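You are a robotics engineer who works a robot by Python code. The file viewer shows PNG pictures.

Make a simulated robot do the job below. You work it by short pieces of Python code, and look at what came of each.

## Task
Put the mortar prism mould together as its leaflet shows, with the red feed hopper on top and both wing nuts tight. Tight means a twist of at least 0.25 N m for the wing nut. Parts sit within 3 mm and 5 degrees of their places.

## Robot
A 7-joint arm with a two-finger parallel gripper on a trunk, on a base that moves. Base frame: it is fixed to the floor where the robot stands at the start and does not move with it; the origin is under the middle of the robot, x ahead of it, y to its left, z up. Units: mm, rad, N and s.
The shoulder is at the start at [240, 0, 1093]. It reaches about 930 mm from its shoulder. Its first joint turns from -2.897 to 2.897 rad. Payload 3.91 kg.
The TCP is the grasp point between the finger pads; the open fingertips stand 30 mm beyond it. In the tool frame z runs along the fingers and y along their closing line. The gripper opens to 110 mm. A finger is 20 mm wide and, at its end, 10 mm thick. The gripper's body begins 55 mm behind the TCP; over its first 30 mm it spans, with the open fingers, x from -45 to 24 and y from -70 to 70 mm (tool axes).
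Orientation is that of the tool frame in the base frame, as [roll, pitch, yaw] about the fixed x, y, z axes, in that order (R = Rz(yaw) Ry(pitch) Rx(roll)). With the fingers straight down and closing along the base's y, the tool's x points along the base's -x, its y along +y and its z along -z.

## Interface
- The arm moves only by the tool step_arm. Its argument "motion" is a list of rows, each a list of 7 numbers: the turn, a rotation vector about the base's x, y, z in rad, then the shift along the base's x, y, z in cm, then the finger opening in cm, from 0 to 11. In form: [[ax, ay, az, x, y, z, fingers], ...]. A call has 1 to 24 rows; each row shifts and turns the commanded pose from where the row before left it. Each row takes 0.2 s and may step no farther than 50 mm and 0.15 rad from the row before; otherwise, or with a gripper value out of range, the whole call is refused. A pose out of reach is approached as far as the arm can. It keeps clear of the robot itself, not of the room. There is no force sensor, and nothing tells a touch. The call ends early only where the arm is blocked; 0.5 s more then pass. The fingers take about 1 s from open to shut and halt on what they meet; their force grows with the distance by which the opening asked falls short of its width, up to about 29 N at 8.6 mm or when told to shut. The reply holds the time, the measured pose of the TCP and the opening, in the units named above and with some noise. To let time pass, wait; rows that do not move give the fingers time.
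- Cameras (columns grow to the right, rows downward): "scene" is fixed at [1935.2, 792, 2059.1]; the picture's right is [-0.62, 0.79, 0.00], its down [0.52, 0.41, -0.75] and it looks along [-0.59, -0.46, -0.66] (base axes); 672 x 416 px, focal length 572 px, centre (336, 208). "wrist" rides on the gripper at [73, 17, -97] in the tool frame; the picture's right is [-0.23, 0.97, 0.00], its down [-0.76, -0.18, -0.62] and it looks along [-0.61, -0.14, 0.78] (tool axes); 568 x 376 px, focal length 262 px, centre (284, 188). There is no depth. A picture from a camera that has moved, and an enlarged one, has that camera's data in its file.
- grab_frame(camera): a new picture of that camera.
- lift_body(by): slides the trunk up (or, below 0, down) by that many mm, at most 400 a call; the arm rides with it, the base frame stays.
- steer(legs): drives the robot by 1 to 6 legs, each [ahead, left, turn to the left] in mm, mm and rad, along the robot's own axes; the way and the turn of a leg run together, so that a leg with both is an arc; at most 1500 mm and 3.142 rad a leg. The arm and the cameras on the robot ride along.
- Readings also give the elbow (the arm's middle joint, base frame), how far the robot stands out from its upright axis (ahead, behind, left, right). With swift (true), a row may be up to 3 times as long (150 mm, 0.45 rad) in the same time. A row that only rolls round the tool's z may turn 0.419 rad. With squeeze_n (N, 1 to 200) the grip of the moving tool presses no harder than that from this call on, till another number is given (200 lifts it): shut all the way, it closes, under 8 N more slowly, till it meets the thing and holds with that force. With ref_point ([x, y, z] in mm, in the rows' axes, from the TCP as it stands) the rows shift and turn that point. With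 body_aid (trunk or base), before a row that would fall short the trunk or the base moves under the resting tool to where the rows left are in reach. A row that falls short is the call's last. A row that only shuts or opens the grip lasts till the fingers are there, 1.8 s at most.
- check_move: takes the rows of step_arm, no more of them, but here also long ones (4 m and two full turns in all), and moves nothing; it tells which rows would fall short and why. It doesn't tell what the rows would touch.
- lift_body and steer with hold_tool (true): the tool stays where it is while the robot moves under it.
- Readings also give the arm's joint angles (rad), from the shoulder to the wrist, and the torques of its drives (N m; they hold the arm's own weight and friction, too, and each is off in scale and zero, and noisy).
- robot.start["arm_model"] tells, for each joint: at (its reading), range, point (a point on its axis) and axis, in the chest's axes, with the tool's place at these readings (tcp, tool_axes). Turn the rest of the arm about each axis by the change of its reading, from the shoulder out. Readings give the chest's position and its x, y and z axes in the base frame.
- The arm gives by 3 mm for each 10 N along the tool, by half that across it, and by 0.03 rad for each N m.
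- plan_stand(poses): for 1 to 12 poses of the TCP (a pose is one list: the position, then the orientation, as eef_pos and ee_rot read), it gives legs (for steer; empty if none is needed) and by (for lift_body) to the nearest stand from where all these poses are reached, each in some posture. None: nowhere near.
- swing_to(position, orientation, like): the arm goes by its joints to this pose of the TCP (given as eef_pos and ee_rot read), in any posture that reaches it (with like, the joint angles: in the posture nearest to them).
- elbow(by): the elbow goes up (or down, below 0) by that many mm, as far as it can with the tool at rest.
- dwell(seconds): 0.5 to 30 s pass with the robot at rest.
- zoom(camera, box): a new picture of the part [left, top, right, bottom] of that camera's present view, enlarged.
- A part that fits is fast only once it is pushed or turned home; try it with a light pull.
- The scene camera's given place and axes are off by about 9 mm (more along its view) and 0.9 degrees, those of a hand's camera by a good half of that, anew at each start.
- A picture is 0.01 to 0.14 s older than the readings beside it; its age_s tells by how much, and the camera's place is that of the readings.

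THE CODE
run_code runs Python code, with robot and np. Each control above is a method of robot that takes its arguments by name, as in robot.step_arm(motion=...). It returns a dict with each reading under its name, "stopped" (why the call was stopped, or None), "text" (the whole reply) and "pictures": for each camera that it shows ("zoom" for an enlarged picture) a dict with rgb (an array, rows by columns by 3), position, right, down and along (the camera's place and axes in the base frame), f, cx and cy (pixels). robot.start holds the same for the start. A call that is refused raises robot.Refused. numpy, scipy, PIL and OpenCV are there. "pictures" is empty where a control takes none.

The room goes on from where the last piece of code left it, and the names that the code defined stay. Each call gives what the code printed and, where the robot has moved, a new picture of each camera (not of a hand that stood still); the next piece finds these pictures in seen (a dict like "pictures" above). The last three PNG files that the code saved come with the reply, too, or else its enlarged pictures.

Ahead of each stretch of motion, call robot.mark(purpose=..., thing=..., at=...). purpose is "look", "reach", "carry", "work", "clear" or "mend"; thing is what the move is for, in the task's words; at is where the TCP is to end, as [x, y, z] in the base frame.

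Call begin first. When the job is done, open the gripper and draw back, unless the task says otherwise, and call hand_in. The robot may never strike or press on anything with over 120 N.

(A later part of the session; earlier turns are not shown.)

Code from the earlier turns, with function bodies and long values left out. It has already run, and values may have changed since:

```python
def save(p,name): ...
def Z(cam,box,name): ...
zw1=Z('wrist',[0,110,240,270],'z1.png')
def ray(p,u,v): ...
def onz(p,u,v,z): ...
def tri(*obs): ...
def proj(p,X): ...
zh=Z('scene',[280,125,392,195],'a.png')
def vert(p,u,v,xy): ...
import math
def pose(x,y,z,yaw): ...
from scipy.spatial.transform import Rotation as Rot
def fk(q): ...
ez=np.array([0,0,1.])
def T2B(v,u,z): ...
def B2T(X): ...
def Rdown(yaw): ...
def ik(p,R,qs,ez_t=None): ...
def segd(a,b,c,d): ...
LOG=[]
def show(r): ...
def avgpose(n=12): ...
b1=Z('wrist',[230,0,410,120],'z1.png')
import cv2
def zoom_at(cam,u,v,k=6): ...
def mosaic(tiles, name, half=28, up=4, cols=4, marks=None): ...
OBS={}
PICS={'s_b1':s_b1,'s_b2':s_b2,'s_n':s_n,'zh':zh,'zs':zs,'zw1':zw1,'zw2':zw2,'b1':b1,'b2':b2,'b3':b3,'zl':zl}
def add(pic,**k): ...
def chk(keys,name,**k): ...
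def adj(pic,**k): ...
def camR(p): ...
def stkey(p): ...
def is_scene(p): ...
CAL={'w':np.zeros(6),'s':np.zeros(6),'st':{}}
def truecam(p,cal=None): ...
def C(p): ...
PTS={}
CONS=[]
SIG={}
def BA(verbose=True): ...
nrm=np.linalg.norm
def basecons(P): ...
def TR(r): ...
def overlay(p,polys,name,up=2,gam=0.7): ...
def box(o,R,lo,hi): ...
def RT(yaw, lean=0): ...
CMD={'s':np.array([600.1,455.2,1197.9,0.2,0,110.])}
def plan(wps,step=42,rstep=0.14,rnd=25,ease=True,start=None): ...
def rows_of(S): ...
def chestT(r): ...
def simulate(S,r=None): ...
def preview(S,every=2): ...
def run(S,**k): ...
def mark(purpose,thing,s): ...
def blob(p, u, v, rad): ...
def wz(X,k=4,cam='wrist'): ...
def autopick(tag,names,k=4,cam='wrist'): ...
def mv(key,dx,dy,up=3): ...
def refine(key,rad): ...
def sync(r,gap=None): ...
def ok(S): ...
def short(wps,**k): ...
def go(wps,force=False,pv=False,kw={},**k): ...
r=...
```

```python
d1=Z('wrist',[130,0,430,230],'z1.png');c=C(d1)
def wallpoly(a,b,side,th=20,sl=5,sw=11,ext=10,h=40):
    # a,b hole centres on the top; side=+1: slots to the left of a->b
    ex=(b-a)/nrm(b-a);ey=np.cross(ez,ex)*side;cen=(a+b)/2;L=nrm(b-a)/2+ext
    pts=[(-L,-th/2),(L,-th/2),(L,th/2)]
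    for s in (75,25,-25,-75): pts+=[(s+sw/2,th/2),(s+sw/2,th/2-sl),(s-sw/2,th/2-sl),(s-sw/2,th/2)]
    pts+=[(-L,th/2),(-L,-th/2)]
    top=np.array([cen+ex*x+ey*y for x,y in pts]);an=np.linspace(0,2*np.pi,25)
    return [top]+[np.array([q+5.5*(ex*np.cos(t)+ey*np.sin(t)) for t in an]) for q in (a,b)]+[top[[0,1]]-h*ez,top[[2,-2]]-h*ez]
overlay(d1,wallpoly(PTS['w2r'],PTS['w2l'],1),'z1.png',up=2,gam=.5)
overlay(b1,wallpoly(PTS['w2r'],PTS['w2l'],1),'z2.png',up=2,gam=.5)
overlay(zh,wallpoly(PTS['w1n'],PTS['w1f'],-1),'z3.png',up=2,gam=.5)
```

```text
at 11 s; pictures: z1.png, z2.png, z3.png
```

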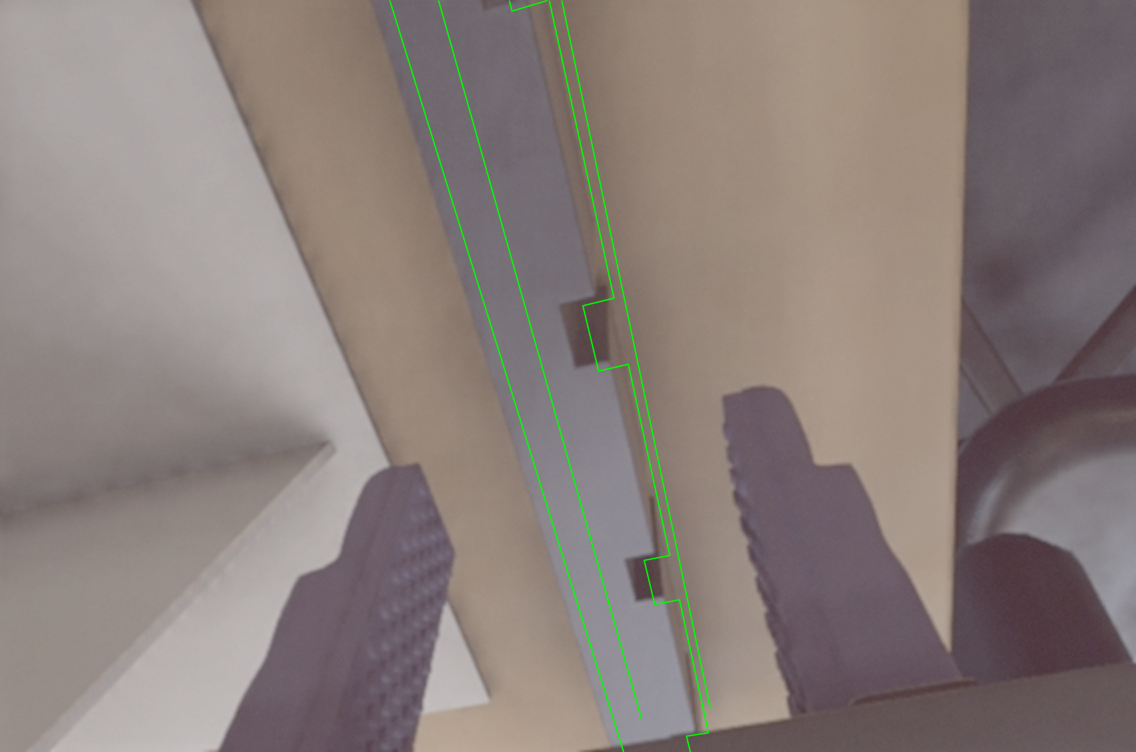

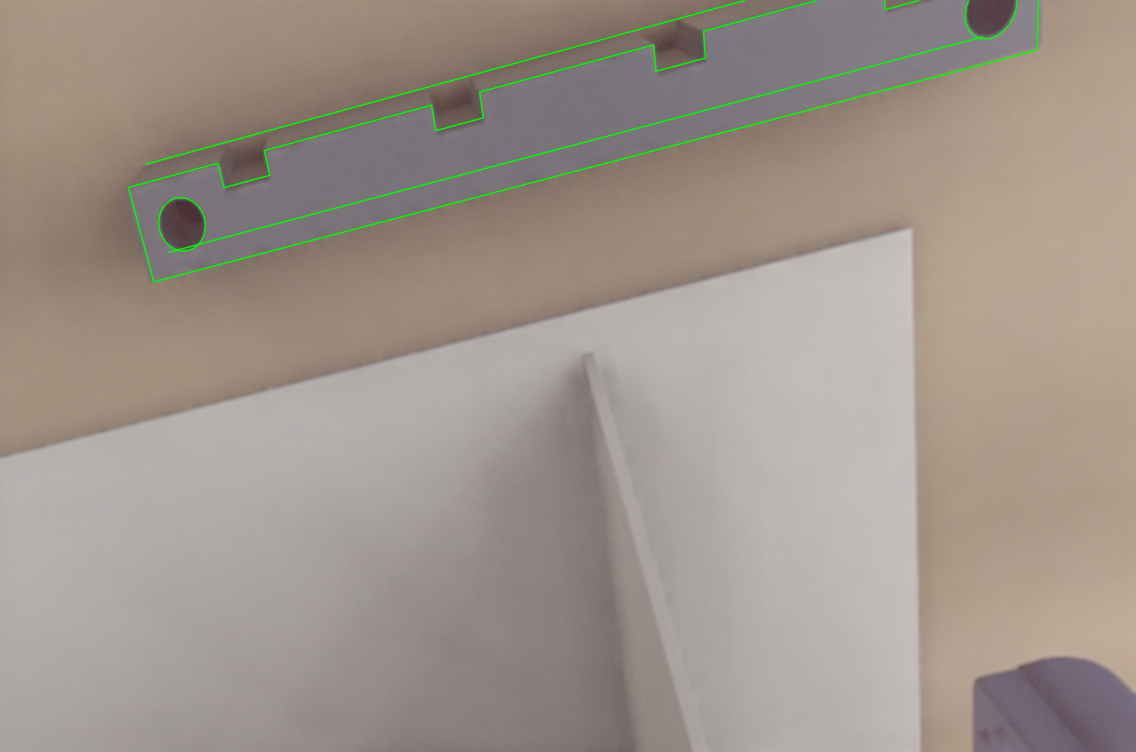

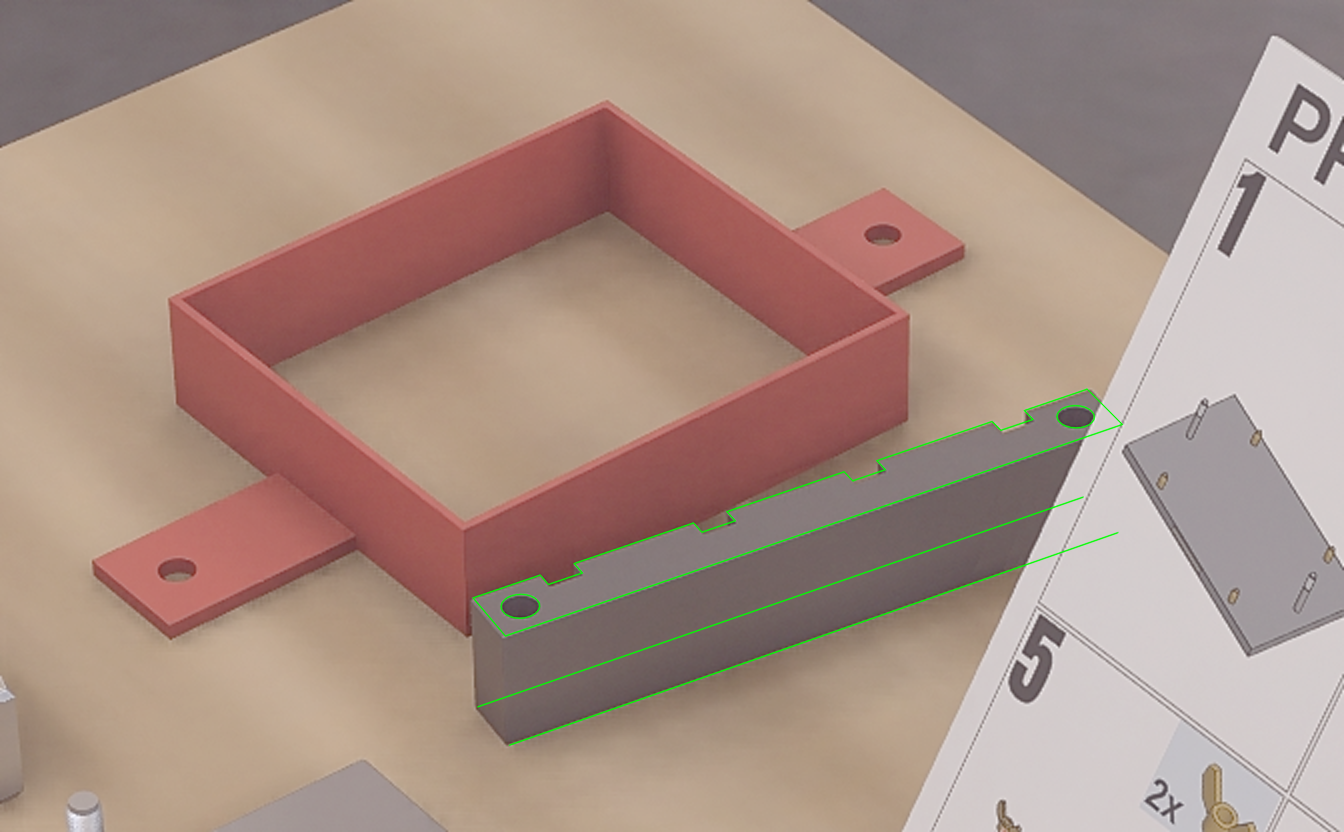

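```python
def wallpt(a,b,side,x,y,z=0):
    ex=(b-a)/nrm(b-a);ey=np.cross(ez,ex)*side;return (a+b)/2+ex*x+ey*y+ez*z
WS={'a':-80.5,'b':-69.5,'c':-30.5,'d':-19.5,'e':19.5,'f':30.5,'g':69.5,'h':80.5}
for k in 'cdef': PTS['w2'+'S'+k]=wallpt(PTS['w2r'],PTS['w2l'],1,WS[k],5)
ks=autopick('d_',['w2Sc','w2Sd','w2Se','w2Sf','foot'],k=4)
chk(ks,'z1.png',half=50,up=3,cols=3)
print(PICS['d_foot']['position'],d1['position'],seen['wrist']['position'])
```

```text
[653.6 282.8 990. ] [653.6 282.8 990. ] [653.6 282.8 990. ]
at 11 s; pictures: z1.png
```

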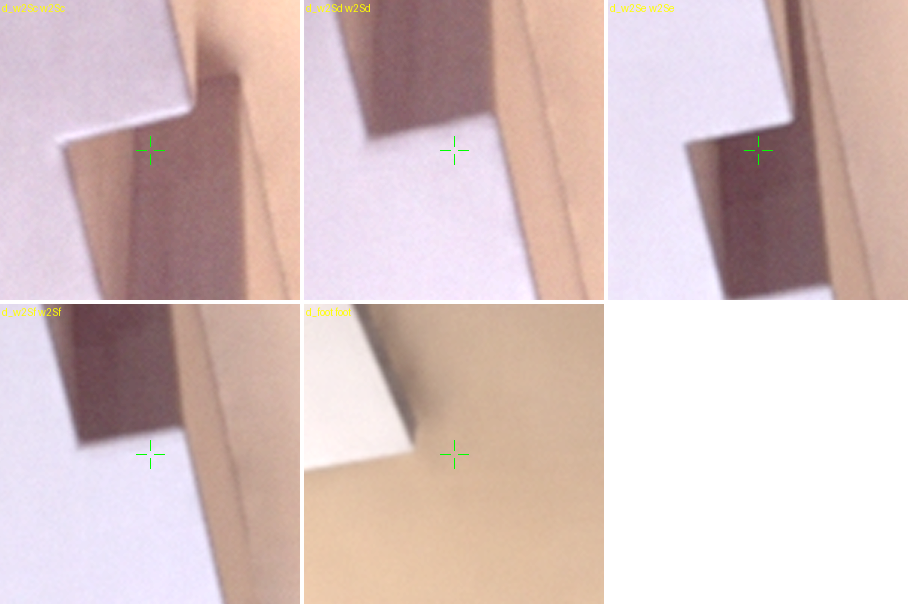

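```python
mv(('d_w2Sc','w2Sc'),-90,-5);mv(('d_w2Sd','w2Sd'),-87,-11);mv(('d_w2Se','w2Se'),-74,-7);mv(('d_w2Sf','w2Sf'),-73,-8);mv(('d_foot','foot'),-39,-3)
def slotcons(P): return np.concatenate([(P['w2S'+k]-wallpt(P['w2r'],P['w2l'],1,WS[k],5))/.15 for k in 'cdef'])
CONS[:]=[basecons,slotcons]
s=BA()
for k,v in CAL['st'].items(): print(k,v[:3],v[3:]*1000)
for r_ in LOG:
    o,Rc=chestT(r_);t,Rm,_=fk(np.array(r_['joint angles']));p,R=TR(r_)
    print(B2T(Rc@t+o-p),Rot.from_matrix(Rc@Rm@R.T).as_rotvec()*1000)
```

```text
cost 25.0 n 56
wrist [ 1.81  1.62 -0.57] [  7.11 -11.     1.79] sd [0.91 1.95 2.32] [2.17 2.16 2.13]
scene [ 7.28  9.51 -0.79] [-0.39 -8.52  9.07]
LTL [ 669.91  596.7  1081.66] sd [4.35 2.75 3.63]
LTR [ 667.71  176.36 1081.66] sd [1.44 2.91 3.6 ]
bFL [1067.33  332.62  828.8 ] sd [1.39 1.66 3.09]
bFR [1067.09   12.75  828.77] sd [1.85 1.83 3.09]
bNL [854.37 332.77 828.79] sd [1.09 1.18 3.09]
bNR [853.14  12.21 828.8 ] sd [1.67 1.5  3.09]
foot [627.25 596.21 817.49] sd [0.76 0.83 3.05]
footR [626.28 174.23 817.5 ] sd [1.17 1.07 3.06]
hFL [787.32 -28.46 854.5 ] sd [1.76 1.53 3.08]
hFR [ 790.38 -176.7   854.48] sd [1.91 1.71 3.07]
hNL [619.44 -31.35 854.53] sd [1.5  1.32 3.07]
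hNR [ 622.27 -180.23  854.5 ] sd [1.8  1.63 3.07]
hf [ 840.01 -102.32  820.43] sd [1.76 1.59 3.08]
hn [ 569.26 -107.15  820.43] sd [1.58 1.43 3.08]
n1 [978.29 394.7  826.31] sd [1.18 1.35 3.09]
n2 [979.37 501.94 826.31] sd [1.16 1.37 3.09]
pFL [1052.9   262.91  846.23] sd [1.34 1.54 3.06]
pFR [1052.57   81.74  846.25] sd [1.62 1.63 3.06]
pNL [868.46 263.24 846.24] sd [1.12 1.18 3.06]
pNR [868.13  82.06 846.25] sd [1.42 1.33 3.06]
sL [960.73 307.88 884.27] sd [1.18 1.35 3.05]
sR [960.27  37.11 884.25] sd [1.59 1.48 3.05]
tNL [502.11 674.26 813.54] sd [1.06 1.17 3.23]
w1f [795.83  10.74 854.96] sd [1.48 1.34 3.  ]
w1n [613.58  39.13 854.95] sd [1.29 1.11 3.  ]
w2Sc [575.08 481.6  854.96] sd [0.64 0.68 3.01]
w2Sd [575.13 492.42 854.9 ] sd [0.64 0.69 3.  ]
w2Se [575.33 531.59 854.98] sd [0.65 0.71 3.  ]
w2Sf [575.45 542.54 854.95] sd [0.66 0.72 2.99]
w2l [580.67 604.26 854.97] sd [0.71 0.75 3.  ]
w2r [579.71 419.82 854.94] sd [0.65 0.68 3.  ]
(np.float64(391.3), np.float64(224.4), np.float64(1222.7)) [-0.09  0.17  0.17] [0.21 0.07 0.28]
(np.float64(625.1), np.float64(255.7), np.float64(1127.2)) [ 1.31 -0.58 -0.13] [-0.72 -0.67 -0.08]
(np.float64(629.3), np.float64(326.0), np.float64(1295.2)) [ 0.11 -0.18 -0.06] [ 0.08 -0.4  -0.26]
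(np.float64(653.6), np.float64(282.8), np.float64(990.0)) [-1.42  0.55  0.05] [ 0.15  0.29 -0.05]
[-0.06 -1.2   0.07] [-1.41 -0.16 -1.06]
[-0.71  0.96  1.88] [2.19 2.05 1.23]
[1.28 0.59 1.03] [-0.11 -1.79  0.65]
[ 0.67  1.12 -0.16] [ 0.79 -0.2  -1.35]
[-1.72  0.54 -0.16] [-0.61  3.49 -1.07]
[ 1.69 -0.61 -1.38] [ 0.61  1.55 -2.01]
at 11 s; pictures: none, as the robot has not moved
```

```python
rs=[]
for i in range(5):
    r=robot.dwell(seconds=0.5);p=robot.grab_frame(camera='wrist')['pictures']['wrist'];P_,R_=TR(r)
    print(r['t'],B2T(P_),r['ee_rot'],r['finger_gap'],'cam',B2T(p['position']),R_.T@(p['position']-P_),Rot.from_matrix(R_.T@camR(p)).as_rotvec()*1000, r['robot x, y, heading'])
    rs.append((r,p))
p=zoom_at('wrist',*proj(C(p),PTS['w2Sc']),4)
a=cv2.cvtColor(np.asarray(p['rgb']).astype('uint8'),cv2.COLOR_RGB2GRAY).astype('float32')
print(p['cx'],p['cy'],PICS['d_w2Sc']['cx'],PICS['d_w2Sc']['cy'])
b=cv2.cvtColor(np.asarray(PICS['d_w2Sc']['rgb']).astype('uint8'),cv2.COLOR_RGB2GRAY).astype('float32')
u,v=map(int,OBS[('d_w2Sc','w2Sc')]);m=cv2.matchTemplate(a,b[v-40:v+40,u-40:u+40],cv2.TM_CCOEFF_NORMED);yy,xx=np.unravel_index(m.argmax(),m.shape)
print('shift px',xx+40-p['cx']-(u-PICS['d_w2Sc']['cx']),yy+40-p['cy']-(v-PICS['d_w2Sc']['cy']))
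```

```text
11.8 [578.2 511.  894.4] [-3.135, 0.0, -1.829] 50.4 cam [562.01 437.4  989.9 ] [ 73.68  15.18 -95.6 ] [-479.23 -603.79 1725.77] [194.7, 205.4, -0.251]
12.3 [578.2 511.  894.4] [-3.135, 0.0, -1.829] 50.4 cam [562.01 437.4  989.8 ] [ 73.68  15.18 -95.5 ] [-479.23 -603.79 1725.77] [194.7, 205.4, -0.251]
12.8 [578.2 511.  894.3] [-3.135, 0.0, -1.829] 50.4 cam [562.01 437.4  989.8 ] [ 73.68  15.18 -95.6 ] [-479.27 -603.81 1725.67] [194.7, 205.4, -0.251]
13.3 [578.2 511.  894.3] [-3.135, 0.0, -1.829] 50.4 cam [562.01 437.4  989.8 ] [ 73.68  15.18 -95.6 ] [-479.31 -603.78 1725.79] [194.7, 205.4, -0.251]
13.8 [578.2 511.  894.3] [-3.135, 0.0, -1.829] 50.4 cam [562.01 437.4  989.7 ] [ 73.68  15.18 -95.5 ] [-479.24 -603.77 1725.73] [194.7, 205.4, -0.251]
299.6 568.0 281.6 566.0
shift px 0.0 2.0
at 14 s; pictures: scene, wrist, 110_zoom.png
```

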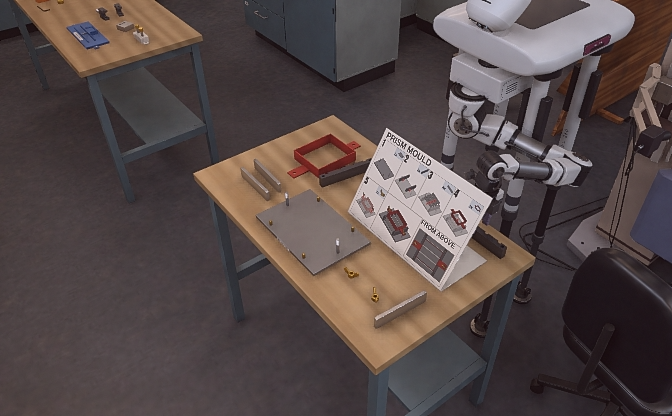

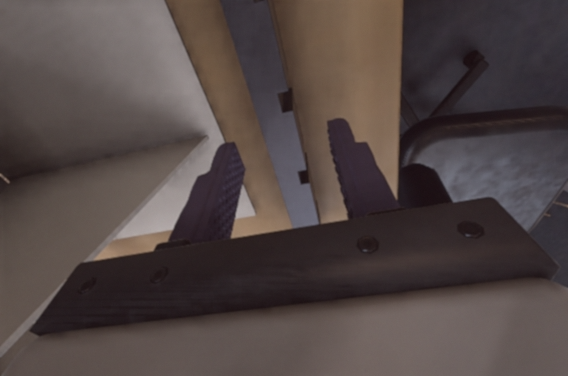

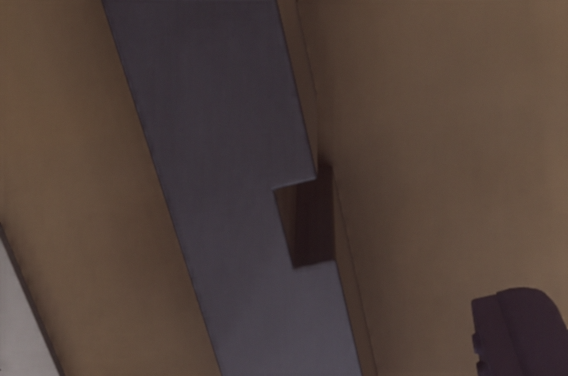

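```python
st={'a':(robot.start,zw1),'b':(LOG[1],b1),'c':(LOG[2],PICS['c_w2r']),'d':(LOG[5],PICS['d_foot'])}
for k,(r_,p) in st.items():
    P_,R_=TR(r_);print(k,R_.T@(p['position']-P_),Rot.from_matrix(R_.T@camR(p)).as_rotvec()*1000,'eef-based minus given',P_+R_@[73,17,-97]-p['position'],'BA',CAL['st'][stkey(p)][:3])
```

```text
a [ 72.41  15.91 -96.79] [-477.63 -604.78 1723.69] eef-based minus given [-0.59  1.09  0.21] BA [-0.09  0.17  0.17]
b [ 72.24  18.14 -97.38] [-476.76 -601.33 1721.14] eef-based minus given [-1.02 -0.92 -0.38] BA [ 0.11 -0.18 -0.06]
c [ 73.55  17.84 -97.58] [-478.58 -603.77 1725.46] eef-based minus given [ 0.96  0.32 -0.58] BA [ 1.31 -0.58 -0.13]
d [ 73.68  15.18 -95.5 ] [-479.44 -603.87 1725.75] eef-based minus given [-1.59  1.12  1.49] BA [-1.42  0.55  0.05]
at 14 s; pictures: none, as the robot has not moved
```

```python
MR=Rot.from_rotvec(np.array([-478.1,-603.4,1724.0])/1000).as_matrix();MP=np.array([73,17,-97.])
def fuse(p,r_=None,w=0.85):
    if is_scene(p) or p.get('fused'): return p
    r_=r_ or LOG[-1];P_,R_=TR(r_);o=P_+R_@MP;R=R_@MR
    if nrm(o-p['position'])>6: print('WARN fuse',nrm(o-p['position']))
    o=w*o+(1-w)*np.array(p['position']);R=Rot.from_rotvec((1-w)*Rot.from_matrix(camR(p)@R.T).as_rotvec()).as_matrix()@R
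    p.update(position=o,right=R[:,0],down=R[:,1],along=R[:,2],fused=True,tcp=(P_,R_));return p
old={stkey(p):r_ for r_,p in st.values()}
for k,p in PICS.items():
    if not is_scene(p): fuse(p,old[stkey(p)])
fuse(d1,LOG[5])
CAL['st']={}
def zoom_at(cam,u,v,k=6):
    W,H=(672,416) if cam=='scene' else (568,376)
    w,h=W/k,H/k
    l=min(max(u-w/2,0),W-w);t=min(max(v-h/2,0),H-h)
    return fuse(robot.zoom(camera=cam,box=[l,t,l+w,t+h])['pictures']['zoom'])
def grab(cam='wrist'): return fuse(robot.grab_frame(camera=cam)['pictures'][cam])
def Z(cam,box,name=None):
    p=fuse(robot.zoom(camera=cam,box=box)['pictures']['zoom'])
    if name: save(p,name)
    return p
def wz(X,k=4,cam='wrist'):
    u,v=proj(C(grab(cam)),X);return zoom_at(cam,u,v,k)
show(r)
s=BA()
for k,v in CAL['st'].items(): print(k,v[:3],v[3:]*1000)
print(nrm(PTS['pFR']-PTS['pNR']),nrm(PTS['pNL']-PTS['pNR']),nrm(PTS['sL']-PTS['sR']))
```

```text
t 13.8 stop None tcp [687.7 350.  894.3] T [578.2 511.  894.3] yawT 89.70 zaxT [ 0.01 -0.   -1.  ] gap 50.4
   q [-2.04, 1.339, 1.281, 2.372, 1.529, 1.932, 1.276] elbowT [248. 576. 971.] chest [ 279.  247. 1040.] tq [-0.49, 12.86, -7.25, 1.07, 0.11, 0.11, 0.07]
cost 16.0 n 56
wrist [ 1.88  0.77 -1.06] [  5.87 -12.65   5.03] sd [0.74 1.9  2.27] [2.05 2.06 2.05]
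scene [1.91 5.33 5.67] [-1.25 -4.47 12.85]
LTL [ 668.88  595.04 1081.67] sd [4.32 2.69 3.58]
LTR [ 664.66  176.02 1081.67] sd [1.39 2.86 3.54]
bFL [1064.42  330.03  830.16] sd [1.35 1.55 3.03]
bFR [1062.52   11.28  830.14] sd [1.81 1.74 3.03]
bNL [852.18 331.45 830.16] sd [1.03 1.08 3.02]
bNR [849.3   12.05 830.17] sd [1.61 1.42 3.03]
foot [626.86 595.33 818.77] sd [0.62 0.74 2.99]
footR [623.8  174.74 818.78] sd [1.1 1.  3. ]
hFL [783.34 -28.29 855.56] sd [1.71 1.47 3.02]
hFR [ 785.69 -175.85  855.55] sd [1.84 1.64 3.02]
hNL [616.01 -30.17 855.58] sd [1.43 1.25 3.01]
hNR [ 618.15 -178.4   855.56] sd [1.72 1.56 3.01]
hf [ 835.48 -102.23  821.55] sd [1.7  1.52 3.03]
hn [ 565.65 -105.37  821.56] sd [1.5  1.35 3.02]
n1 [976.18 392.65 828.01] sd [1.11 1.25 3.02]
n2 [977.84 499.53 828.02] sd [1.08 1.27 3.02]
pFL [1049.67  260.71  847.55] sd [1.29 1.42 2.99]
pFR [1048.37   80.17  847.57] sd [1.57 1.53 2.99]
pNL [865.87 262.02 847.55] sd [1.06 1.08 2.99]
pNR [864.57  81.48 847.57] sd [1.36 1.24 2.99]
sL [958.05 306.02 885.5 ] sd [1.13 1.25 2.98]
sR [956.15  36.19 885.49] sd [1.54 1.39 2.98]
tNL [502.23 673.88 814.52] sd [0.94 1.09 3.17]
w1f [791.94  10.61 855.88] sd [1.42 1.26 2.94]
w1n [610.49  40.03 855.87] sd [1.22 1.03 2.94]
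w2Sc [574.44 481.18 855.88] sd [0.5  0.56 2.95]
w2Sd [574.52 492.   855.82] sd [0.5  0.57 2.94]
w2Se [574.82 531.2  855.9 ] sd [0.51 0.59 2.94]
w2Sf [574.97 542.15 855.88] sd [0.51 0.6  2.94]
w2l [580.45 603.51 855.89] sd [0.56 0.65 2.94]
w2r [578.83 419.72 855.86] sd [0.53 0.55 2.94]
(np.float64(390.8), np.float64(225.3), np.float64(1222.9)) [ 0.05 -0.06  0.18] [-0.11 -0.18 -0.15]
(np.float64(625.9), np.float64(256.0), np.float64(1126.7)) [ 0.39 -0.21  0.07] [-0.1  -0.41 -0.38]
(np.float64(628.4), np.float64(325.2), np.float64(1294.9)) [-0.01  0.06 -0.12] [0.36 0.05 0.73]
(np.float64(652.2), np.float64(283.8), np.float64(991.3)) [-0.45  0.2  -0.11] [-0.11  0.18 -0.32]
183.8031393582878 180.54257676268935 269.82987805476296
at 14 s; pictures: none, as the robot has not moved
```

```python
def poserr(r=None):
    r=r or LOG[-1];p,R=TR(r)
    return p-T2B(*CMD['s'][:3]),Rot.from_matrix(R@RT(*CMD['s'][3:5]).T).as_rotvec()
def run(S,fix=0,**k):
    rows=np.array(rows_of(S));r=None
    if fix:
        ep,er=poserr();n=max(1,min(len(rows)//2,4))
        rows[:n,:3]-=fix*er/n;rows[:n,3:6]-=fix*ep/10/n
    rows=rows.tolist()
    for i in range(0,len(rows),24):
        r=robot.step_arm(motion=rows[i:i+24],**k);CMD['s']=S[min(i+24,len(rows))].copy();show(r)
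        if r['stopped'] or 'out of reach' in r['text']: print('STOPPED',r['text']);break
    ep,er=poserr(r);print('   err',B2T(ep).round(1),'rot err mrad',(B2T(er)*1000).round(1),'rows',len(rows))
    return r
def go(wps,force=False,pv=False,fix=0,kw={},**k):
    S=plan(wps,**k);t=ok(S)
    if pv: preview(S)
    if 'every row' not in t and not force: print('NOT RUN:',t);return None
    return run(S,fix=fix,**kw)
def grip(mm,n=1,**k):
    r=robot.step_arm(motion=[[0,0,0,0,0,0,mm/10]]*n,**k);CMD['s'][5]=mm;show(r);return r
CMD['s'][2]=893.8
r=go([(579.6,511.6,856,89.55,0,40)],fix=1,step=16)
if r and nrm(poserr()[0])<2: r=grip(0)
```

```text
t 15.0 stop None tcp [688.5 350.4 855.8] T [578.9 511.6 855.8] yawT 89.76 zaxT [-0.01  0.   -1.  ] gap 39.8
   q [-2.053, 1.241, 1.358, 2.377, 1.655, 1.958, 1.307] elbowT [247. 569. 930.] chest [ 276.  247. 1039.] tq [0.23, 13.01, -6.96, 2.01, 0.12, 0.05, 0.01]
   err [-0.7 -0.  -0.2] rot err mrad [1.  5.6 3.7] rows 4
t 16.0 stop None tcp [688.8 350.2 855.8] T [579.2 511.5 855.8] yawT 89.59 zaxT [-0.  0. -1.] gap 20.1
   q [-2.054, 1.241, 1.356, 2.379, 1.655, 1.955, 1.311] elbowT [247. 566. 929.] chest [ 276.  247. 1039.] tq [-0.87, 12.48, -7.12, 2.18, 0.06, 0.23, 0.15]
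at 16 s; pictures: scene, wrist
```

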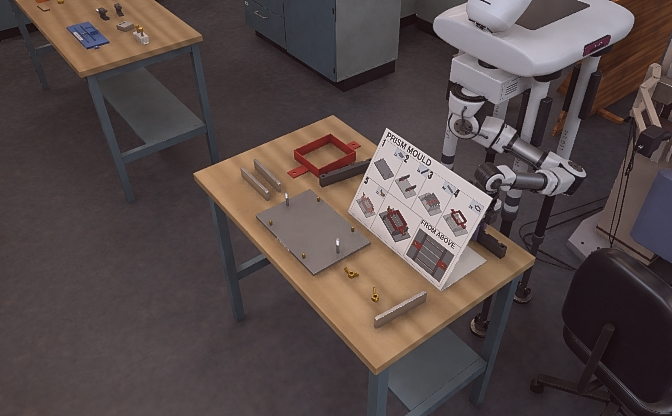

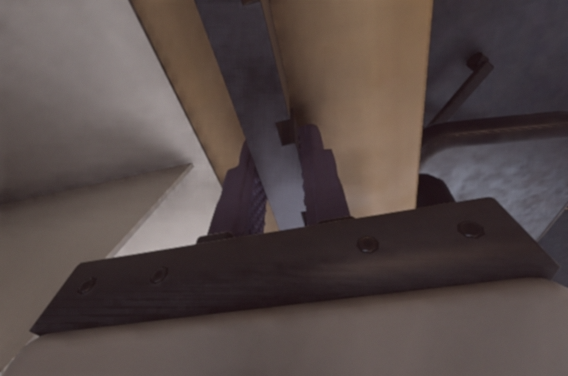

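```python
G2=TR(LOG[-1])
e1=Z('wrist',[190,0,380,250]);
overlay(e1,wallpoly(PTS['w2r'],PTS['w2l'],1),'z1.png',up=2,gam=.5)
e_c=wz(PTS['w2Sc'],4)
mark('carry','end wall',(957,81,868))
r=robot.lift_body(by=125);show(r);CMD['s'][2]+=125
print(r['text'])
e2=Z('wrist',[190,0,380,250]);overlay(e2,[],'z2.png',up=2,gam=.5)
```

```text
t 18.1 stop None tcp [689.6 350.5 979.5] T [579.9 512.  979.5] yawT 89.36 zaxT [-0.01 -0.   -1.  ] gap 20.1
   q [-2.053, 1.229, 1.36, 2.377, 1.663, 1.963, 1.316] elbowT [ 246.  565. 1053.] chest [ 277.  247. 1165.] tq [-0.09, 14.91, -10.27, 2.26, 0.06, 0.26, 0.0]
t: 18.1
eef_pos: [689.6, 350.5, 979.5]
ee_rot: [3.134, -0.002, -1.835]
finger_gap: 20.1
joint angles: [-2.053, 1.229, 1.36, 2.377, 1.663, 1.963, 1.316]
joint torques: [-0.09, 14.91, -10.27, 2.26, 0.06, 0.26, 0.0]
elbow: [379.8, 485.8, 1052.7]
trunk travel left (down, up): [-680.0, 2.0]
robot x, y, heading: [194.7, 205.4, -0.251]
stands out: [501.0, 340.0, 385.0, 340.0]
chest position: [330.0, 170.1, 1165.0]
chest axes: [[0.9693, -0.2459, -0.0007], [0.2459, 0.9693, -0.0004], [0.0008, 0.0002, 1.0]]
at 18 s; pictures: scene, wrist, z1.png, z2.png
```

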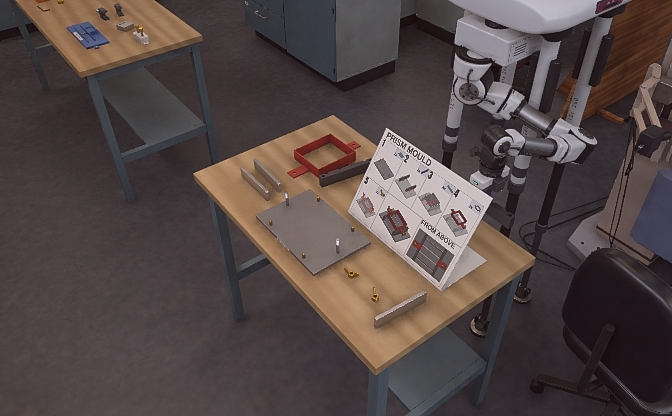

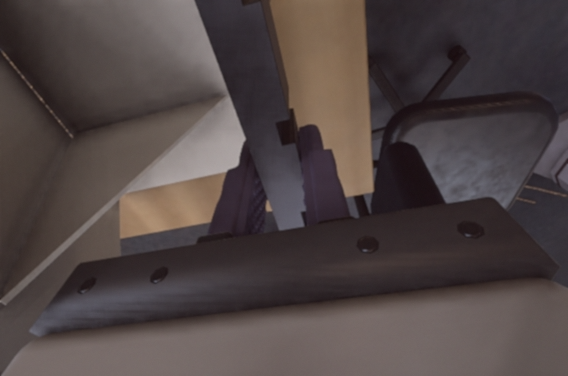

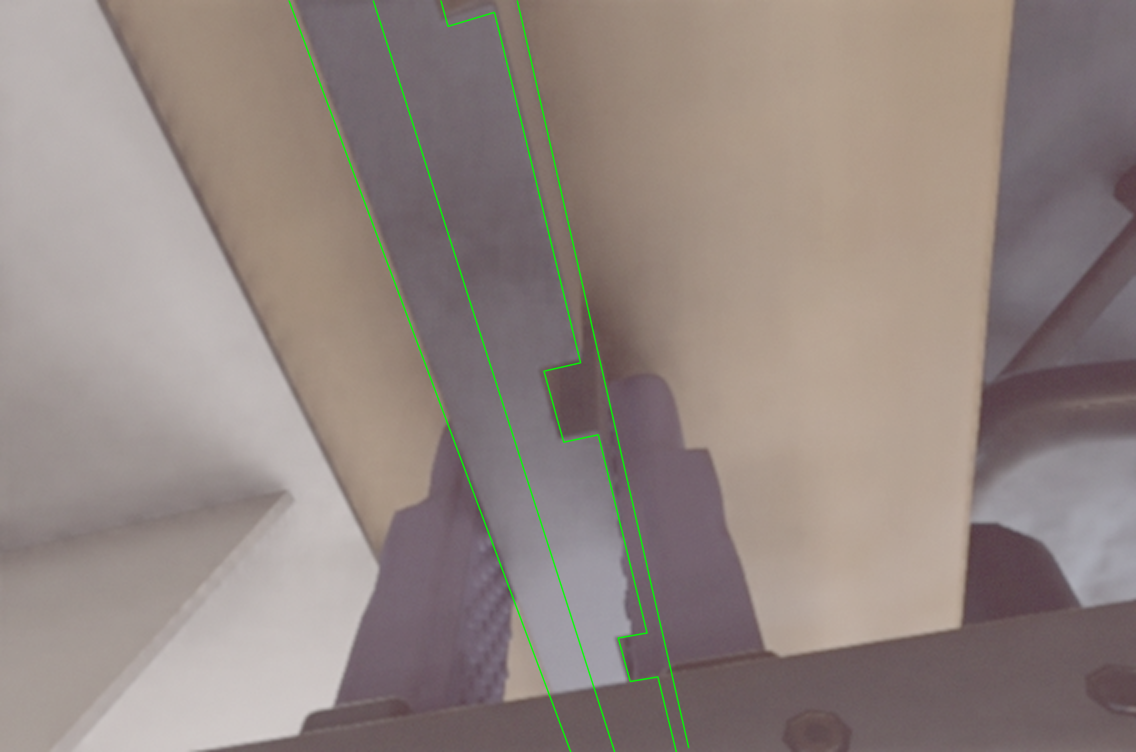

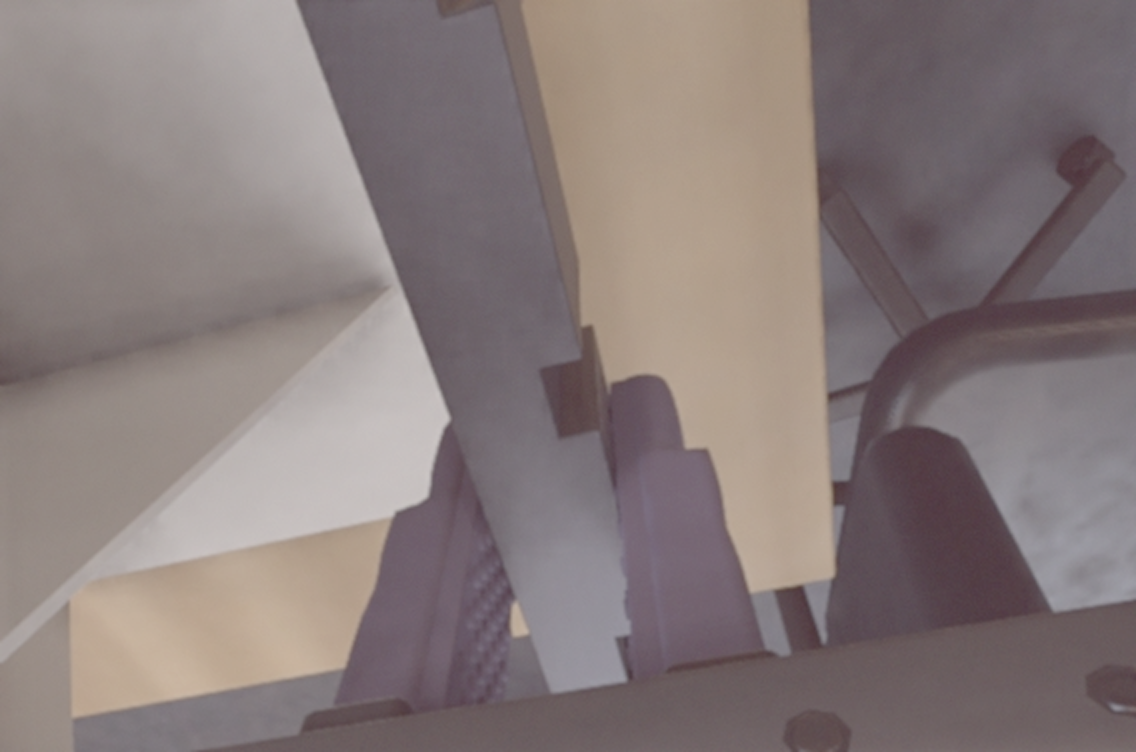

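```python
S=plan([(585,480,1080,90),(600,440,1160,80),(720,330,1160,45),(880,130,1140,10),(957,81,1000,0),(957,81,900,0)])
preview(S,1);print(ok(S))
```

```text
0 [ 581.  505. 1002.   90.    0.    0.] [-2.02  1.26  1.29  2.39  1.59  1.98  1.26] elb [ 256.  573. 1063.] leaf up/fore/hand 303 154 89
1 [ 583.  492. 1041.   90.    0.    0.] [-1.96  1.32  1.19  2.39  1.47  2.02  1.18] elb [ 271.  585. 1087.] leaf up/fore/hand 303 186 87
2 [ 586.  479. 1079.   89.    0.    0.] [-1.9   1.39  1.09  2.38  1.34  2.04  1.11] elb [ 288.  595. 1115.] leaf up/fore/hand 303 217 83
3 [ 592.  462. 1115.   86.    0.    0.] [-1.84  1.46  1.    2.36  1.22  2.05  1.08] elb [ 309.  602. 1144.] leaf up/fore/hand 303 244 85
4 [ 602.  442. 1148.   80.    0.    0.] [-1.76  1.53  0.93  2.32  1.13  2.05  1.09] elb [ 336.  607. 1173.] leaf up/fore/hand 303 263 95
5 [ 626.  416. 1159.   72.    0.    0.] [-1.65  1.58  0.92  2.29  1.1   2.04  1.12] elb [ 376.  609. 1188.] leaf up/fore/hand 303 257 90
6 [ 652.  392. 1160.   65.    0.    0.] [-1.54  1.6   0.94  2.26  1.12  2.02  1.18] elb [ 416.  606. 1195.] leaf up/fore/hand 279 241 81
7 [ 679.  368. 1160.   57.    0.    0.] [-1.43  1.61  0.97  2.23  1.14  2.01  1.24] elb [ 455.  599. 1200.] leaf up/fore/hand 245 223 80
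8 [ 706.  342. 1160.   49.    0.    0.] [-1.32  1.63  1.    2.18  1.17  2.    1.32] elb [ 494.  588. 1204.] leaf up/fore/hand 215 204 87
9 [ 733.  313. 1158.   42.    0.    0.] [-1.2   1.64  1.03  2.12  1.21  1.98  1.39] elb [ 533.  571. 1208.] leaf up/fore/hand 187 185 101
10 [ 759.  282. 1155.   37.    0.    0.] [-1.09  1.66  1.07  2.06  1.24  1.96  1.45] elb [ 568.  551. 1213.] leaf up/fore/hand 166 166 117
11 [ 784.  250. 1152.   31.    0.    0.] [-0.98  1.67  1.11  1.99  1.27  1.95  1.51] elb [ 600.  528. 1216.] leaf up/fore/hand 152 152 136
12 [ 809.  219. 1149.   26.    0.    0.] [-0.87  1.68  1.14  1.91  1.31  1.93  1.59] elb [ 629.  502. 1218.] leaf up/fore/hand 143 143 156
13 [ 834.  187. 1146.   20.    0.    0.] [-0.77  1.69  1.18  1.82  1.35  1.92  1.68] elb [ 655.  473. 1220.] leaf up/fore/hand 140 140 178
14 [ 860.  156. 1142.   14.    0.    0.] [-0.66  1.7   1.21  1.72  1.39  1.91  1.78] elb [ 677.  442. 1222.] leaf up/fore/hand 137 141 202
15 [ 885.  129. 1126.   10.    0.    0.] [-0.57  1.69  1.25  1.62  1.43  1.88  1.89] elb [ 694.  414. 1217.] leaf up/fore/hand 130 138 226
16 [ 905.  114. 1094.    7.    0.    0.] [-0.52  1.65  1.31  1.56  1.49  1.84  1.97] elb [ 704.  399. 1202.] leaf up/fore/hand 117 126 245
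17 [ 924.  102. 1061.    4.    0.    0.] [-0.48  1.61  1.35  1.5   1.55  1.79  2.04] elb [ 711.  384. 1187.] leaf up/fore/hand 103 114 266
18 [ 942.   91. 1026.    2.    0.    0.] [-0.43  1.57  1.4   1.43  1.59  1.74  2.12] elb [ 718.  368. 1172.] leaf up/fore/hand 90 103 286
19 [954.  83. 989.   0.   0.   0.] [-0.4   1.53  1.44  1.37  1.64  1.69  2.17] elb [ 722.  357. 1154.] leaf up/fore/hand 75 90 301
20 [957.  81. 949.   0.   0.   0.] [-0.39  1.48  1.49  1.36  1.68  1.63  2.18] elb [ 721.  355. 1134.] leaf up/fore/hand 58 75 303
21 [957.  81. 916.   0.   0.   0.] [-0.39  1.44  1.52  1.36  1.71  1.59  2.19] elb [ 720.  354. 1118.] leaf up/fore/hand 44 63 304
22 [957.  81. 900.   0.   0.   0.] [-0.39  1.42  1.54  1.35  1.73  1.57  2.19] elb [ 719.  353. 1111.] leaf up/fore/hand 37 58 304
every row is in reach
at 18 s; pictures: scene, wrist
```

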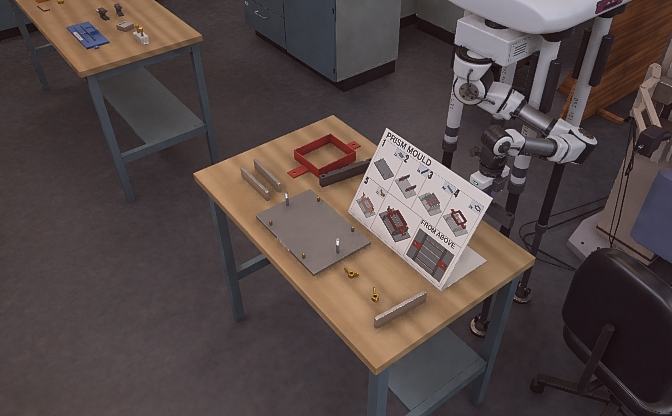

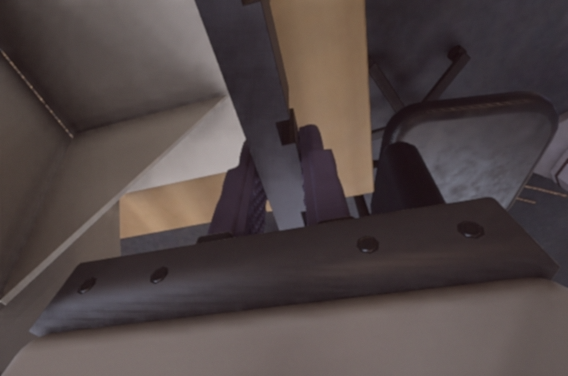

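```python
r=go([(585,480,1080,90),(600,440,1160,82),(740,300,1160,42)])
if r and not r['stopped']:
    r=robot.elbow(by=130);show(r);print(r['text'])
```

```text
t 21.3 stop None tcp [ 790.5  104.  1161.4] T [ 739.3  298.6 1161.4] yawT 41.86 zaxT [-0.  0. -1.] gap 20.1
   q [-1.293, 1.913, 1.175, 2.108, 1.072, 1.716, 1.494] elbowT [ 498.  562. 1297.] chest [ 278.  247. 1164.] tq [-0.81, 14.62, -11.25, -4.14, 0.12, 0.12, 0.02]
   err [-0.7 -1.4  1.4] rot err mrad [ 3.3  1.7 -2.4] rows 11
t 22.0 stop None tcp [ 790.1  103.9 1161.1] T [ 738.9  298.4 1161.1] yawT 41.86 zaxT [-0.  0. -1.] gap 20.1
   q [-1.337, 2.019, 1.222, 2.108, 1.014, 1.618, 1.55] elbowT [ 482.  551. 1330.] chest [ 277.  247. 1164.] tq [-0.69, 13.47, -11.1, -5.8, 0.09, 0.14, 0.04]
t: 22.0
eef_pos: [790.1, 103.9, 1161.1]
ee_rot: [3.137, 0.001, -2.664]
finger_gap: 20.1
joint angles: [-1.337, 2.019, 1.222, 2.108, 1.014, 1.618, 1.55]
joint torques: [-0.69, 13.47, -11.1, -5.8, 0.09, 0.14, 0.04]
elbow: [604.3, 412.5, 1330.4]
out of reach, approached as far as the arm can: row 1
trunk travel left (down, up): [-680.0, 2.0]
robot x, y, heading: [194.7, 205.4, -0.251]
stands out: [657.0, 340.0, 379.0, 340.0]
chest position: [330.4, 169.7, 1163.8]
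chest axes: [[0.9693, -0.2459, -0.0005], [0.2459, 0.9693, 0.0001], [0.0005, -0.0002, 1.0]]
at 22 s; pictures: scene, wrist
```

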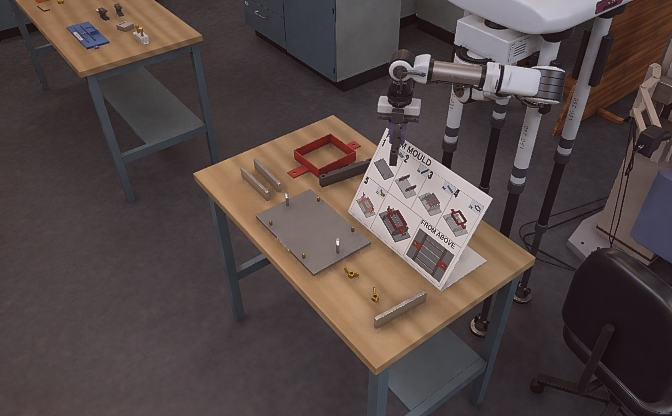

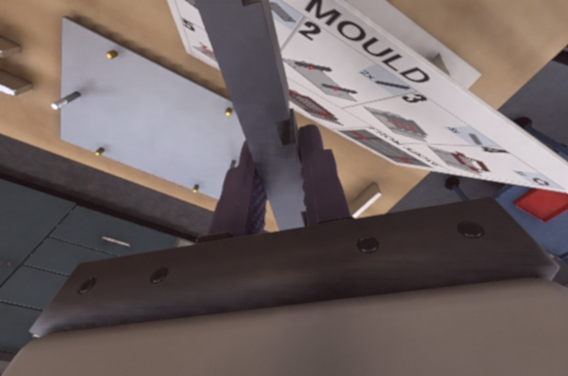

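```python
ks=autopick('f_',['pNR','pFR','pNL','pFL','sR','bNR','bFR'],k=5)
chk(ks,'z1.png',half=40,up=3,cols=4)
```

```text
at 22 s; pictures: z1.png
```

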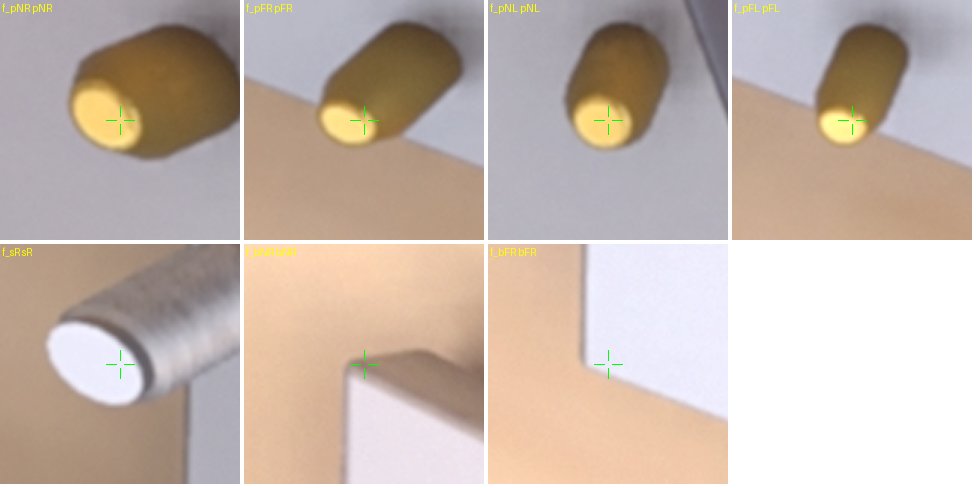

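```python
for n,d in dict(pNR=(-14,-2),pFR=(-17,4),pNL=(-5,2),pFL=(-9,5),sR=(-24,-1),bNR=(-17,0),bFR=(-26,1)).items(): mv(('f_'+n,n),*d)
def toolpic(p):
    q=dict(p);q.update(position=MP.copy(),right=MR[:,0],down=MR[:,1],along=MR[:,2]);return q
def wzt(X,k=4):
    u,v=proj(C(toolpic(grab())),X);return toolpic(zoom_at('wrist',u,v,k))
ks=[]
for k,x in dict(b=69.5,c=30.5,d=19.5,e=-19.5).items():
    n='T2'+k;PTS[n]=np.array([x,5,.5]);p=wzt(PTS[n]);PICS['g_'+n]=p;OBS[('g_'+n,n)]=tuple(proj(C(p),PTS[n]));ks.append(('g_'+n,n))
chk(ks,'z1.png',half=40,up=3,cols=4)
```

```text
at 22 s; pictures: z1.png
```

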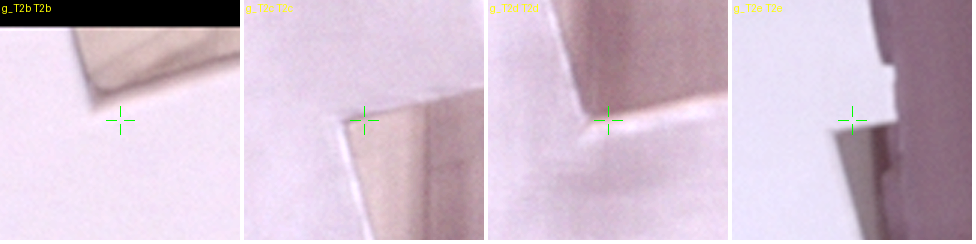

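```python
for n,d in dict(T2b=(-26,-20),T2c=(-19,1),T2d=(-20,4),T2e=(-20,10)).items(): mv(('g_'+n,n),*d);SIG[n]=1.5
for k in 'cdef': SIG['w2S'+k]=1.2
def handcons(P):
    b,c,d,e=[P['T2'+k] for k in 'bcde'];ex=(b-e)/nrm(b-e)
    return np.r_[(nrm(b-e)-89)/.2,(c-e-50*ex)/.15,(d-e-39*ex)/.15,((e+19.5*ex)[1]-5)/.2,ex[1]/.004,ex[2]/.02]
CONS[:]=[basecons,slotcons,handcons]
s=BA()
for k,v in CAL['st'].items(): print(k,v[:3],v[3:]*1000)
print(nrm(PTS['pFR']-PTS['pNR']),nrm(PTS['pNL']-PTS['pNR']),nrm(PTS['sL']-PTS['sR']))
print([PTS['T2'+k] for k in 'bcde'])
```

```text
cost 22.8 n 67
wrist [ 1.82  0.67 -0.81] [  6.09 -11.52   5.73] sd [0.47 1.82 2.24] [1.47 1.53 1.56]
scene [2.33 3.72 5.77] [-2.1  -4.43 13.84]
LTL [ 668.62  595.41 1081.72] sd [4.3  2.63 3.54]
LTR [ 664.21  176.55 1081.72] sd [1.25 2.78 3.51]
T2b [66.51 22.46 -0.26] sd [0.66 0.28 3.01]
T2c [28.76 12.61 -0.28] sd [0.7  0.25 2.92]
T2d [18.14  9.8  -0.28] sd [0.71 0.24 2.9 ]
T2e [-19.6   -0.05  -0.29] sd [0.69 0.21 2.88]
bFL [1064.04  330.03  830.37] sd [1.1  1.15 2.96]
bFR [1061.92   10.82  830.36] sd [1.28 1.29 2.96]
bNL [851.91 331.79 830.37] sd [0.82 0.82 2.96]
bNR [849.05  12.56 830.39] sd [1.05 1.02 2.96]
foot [626.74 595.59 818.51] sd [0.57 0.63 2.94]
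footR [623.6  175.01 818.52] sd [0.91 0.89 2.95]
hFL [782.75 -28.06 855.42] sd [1.4  1.25 2.97]
hFR [ 785.18 -175.24  855.41] sd [1.41 1.34 2.97]
hNL [615.58 -29.61 855.44] sd [1.15 1.06 2.96]
hNR [ 617.71 -177.64  855.42] sd [1.35 1.31 2.96]
hf [ 835.2  -101.76  821.58] sd [1.33 1.24 2.97]
hn [ 565.17 -104.58  821.57] sd [1.16 1.11 2.97]
n1 [975.87 392.74 828.13] sd [0.87 0.93 2.95]
n2 [977.58 499.61 828.13] sd [0.88 0.96 2.95]
pFL [1049.34  260.81  847.72] sd [0.98 1.03 2.94]
pFR [1047.83   80.22  847.74] sd [1.14 1.13 2.94]
pNL [865.51 262.35 847.68] sd [0.75 0.76 2.94]
pNR [864.01  81.76 847.7 ] sd [0.94 0.91 2.94]
sL [957.77 306.29 885.82] sd [0.83 0.89 2.91]
sR [955.51  36.21 885.8 ] sd [1.09 1.05 2.91]
tNL [502.09 674.28 814.29] sd [0.88 1.07 3.13]
w1f [791.51  10.93 855.74] sd [1.07 0.99 2.9 ]
w1n [610.08  40.54 855.72] sd [0.92 0.82 2.9 ]
w2Sc [574.32 481.38 855.72] sd [0.43 0.46 2.9 ]
w2Sd [574.41 492.28 855.68] sd [0.43 0.47 2.9 ]
w2Se [574.72 531.39 855.73] sd [0.45 0.49 2.9 ]
w2Sf [574.85 542.37 855.71] sd [0.45 0.49 2.9 ]
w2l [580.35 603.75 855.72] sd [0.49 0.55 2.9 ]
w2r [578.71 419.93 855.71] sd [0.43 0.44 2.9 ]
(np.float64(73.0), np.float64(17.0), np.float64(-97.0)) [-0.    0.41  0.  ] [-0.14  0.   -0.21]
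(np.float64(390.8), np.float64(225.3), np.float64(1222.9)) [-0.06 -0.12  0.28] [-0.52 -0.08 -0.31]
(np.float64(625.9), np.float64(256.0), np.float64(1126.7)) [ 0.55 -0.17  0.17] [ 0.01 -0.58 -0.47]
(np.float64(628.4), np.float64(325.2), np.float64(1294.9)) [-0.22 -0.    0.05] [-0.08  0.23  0.34]
(np.float64(652.2), np.float64(283.8), np.float64(991.3)) [-0.38  0.29 -0.01] [-0.02  0.13 -0.32]
(np.float64(717.8), np.float64(85.0), np.float64(1257.8)) [ 0.17 -0.01 -0.56] [0.81 0.49 0.37]
183.82632868558213 180.59738415427628 270.0914959582414
[array([70.02,  5.1 , -0.26]), array([31.  ,  5.01, -0.28]), array([20.01,  4.94, -0.28]), array([-18.99,   4.85,  -0.29])]
at 22 s; pictures: none, as the robot has not moved
```

```python
CMD['s'][:3]=[739.6,299.8,1159.8]
r=go([(870,175,1135,10),(915,140,1040,0)],pv=True)
```

```text
0 [ 754.  286. 1157.   38.    0.    0.] [-1.27  2.02  1.25  2.07  1.03  1.61  1.59] elb [ 503.  544. 1329.] leaf up/fore/hand 282 267 115
2 [ 807.  235. 1147.   25.    0.    0.] [-1.03  2.    1.35  1.92  1.09  1.61  1.75] elb [ 573.  509. 1320.] leaf up/fore/hand 247 250 154
4 [ 860.  185. 1133.   13.    0.    0.] [-0.81  1.96  1.44  1.75  1.16  1.63  1.95] elb [ 631.  463. 1304.] leaf up/fore/hand 214 227 199
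6 [ 897.  154. 1078.    4.    0.    0.] [-0.67  1.87  1.54  1.65  1.27  1.57  2.09] elb [ 668.  434. 1272.] leaf up/fore/hand 179 191 230
8 [ 915.  140. 1040.    0.    0.    0.] [-0.6   1.82  1.6   1.59  1.33  1.53  2.17] elb [ 684.  419. 1250.] leaf up/fore/hand 158 169 249
t 24.4 stop None tcp [ 920.7  -95.5 1039.8] T [ 915.3  138.  1039.8] yawT -0.32 zaxT [-0.  0. -1.] gap 20.1
   q [-0.602, 1.772, 1.564, 1.59, 1.37, 1.578, 2.162] elbowT [ 686.  421. 1236.] chest [ 279.  246. 1166.] tq [-0.48, 23.16, -13.69, -1.21, 0.06, 0.16, 0.05]
   err [ 0.3 -2.  -0.2] rot err mrad [ 3.6  2.  -5.6] rows 9
at 24 s; pictures: scene, wrist
```

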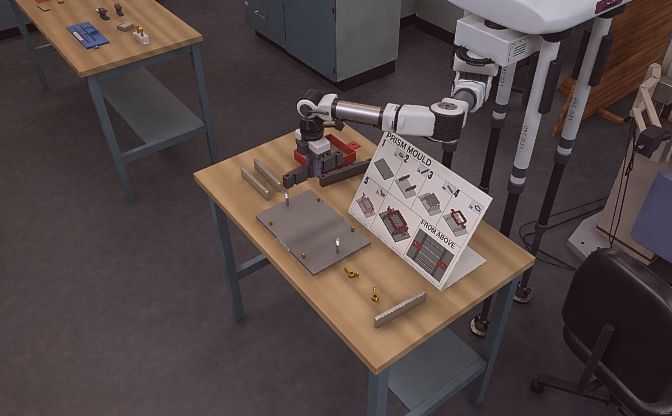

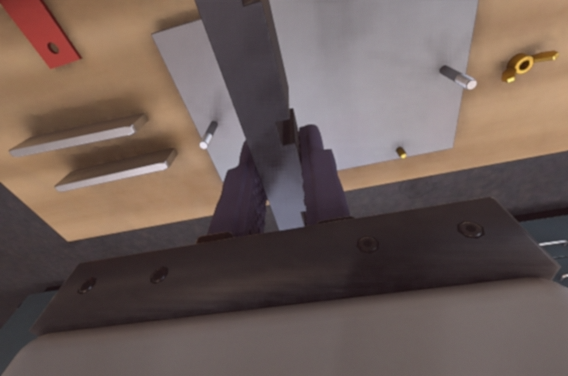

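```python
ks=autopick('h_',['sR','sL','pFL','n1','hf','bFL'],k=4)
chk(ks,'z1.png',half=50,up=3,cols=3)
hA=Z('wrist',[0,90,200,210],'z2.png')
r=robot.elbow(by=100);show(r);print(B2T(poserr()[0]))
```

```text
t 25.7 stop None tcp [ 920.2  -95.2 1039.6] T [ 914.7  138.2 1039.6] yawT -0.32 zaxT [-0.  0. -1.] gap 20.1
   q [-0.538, 2.115, 1.93, 1.592, 1.004, 1.258, 2.292] elbowT [ 665.  383. 1340.] chest [ 279.  247. 1163.] tq [-0.6, 22.22, -11.25, -5.48, 0.21, 0.23, 0.01]
[-0.26 -1.83 -0.4 ]
at 26 s; pictures: scene, wrist, z1.png, z2.png
```

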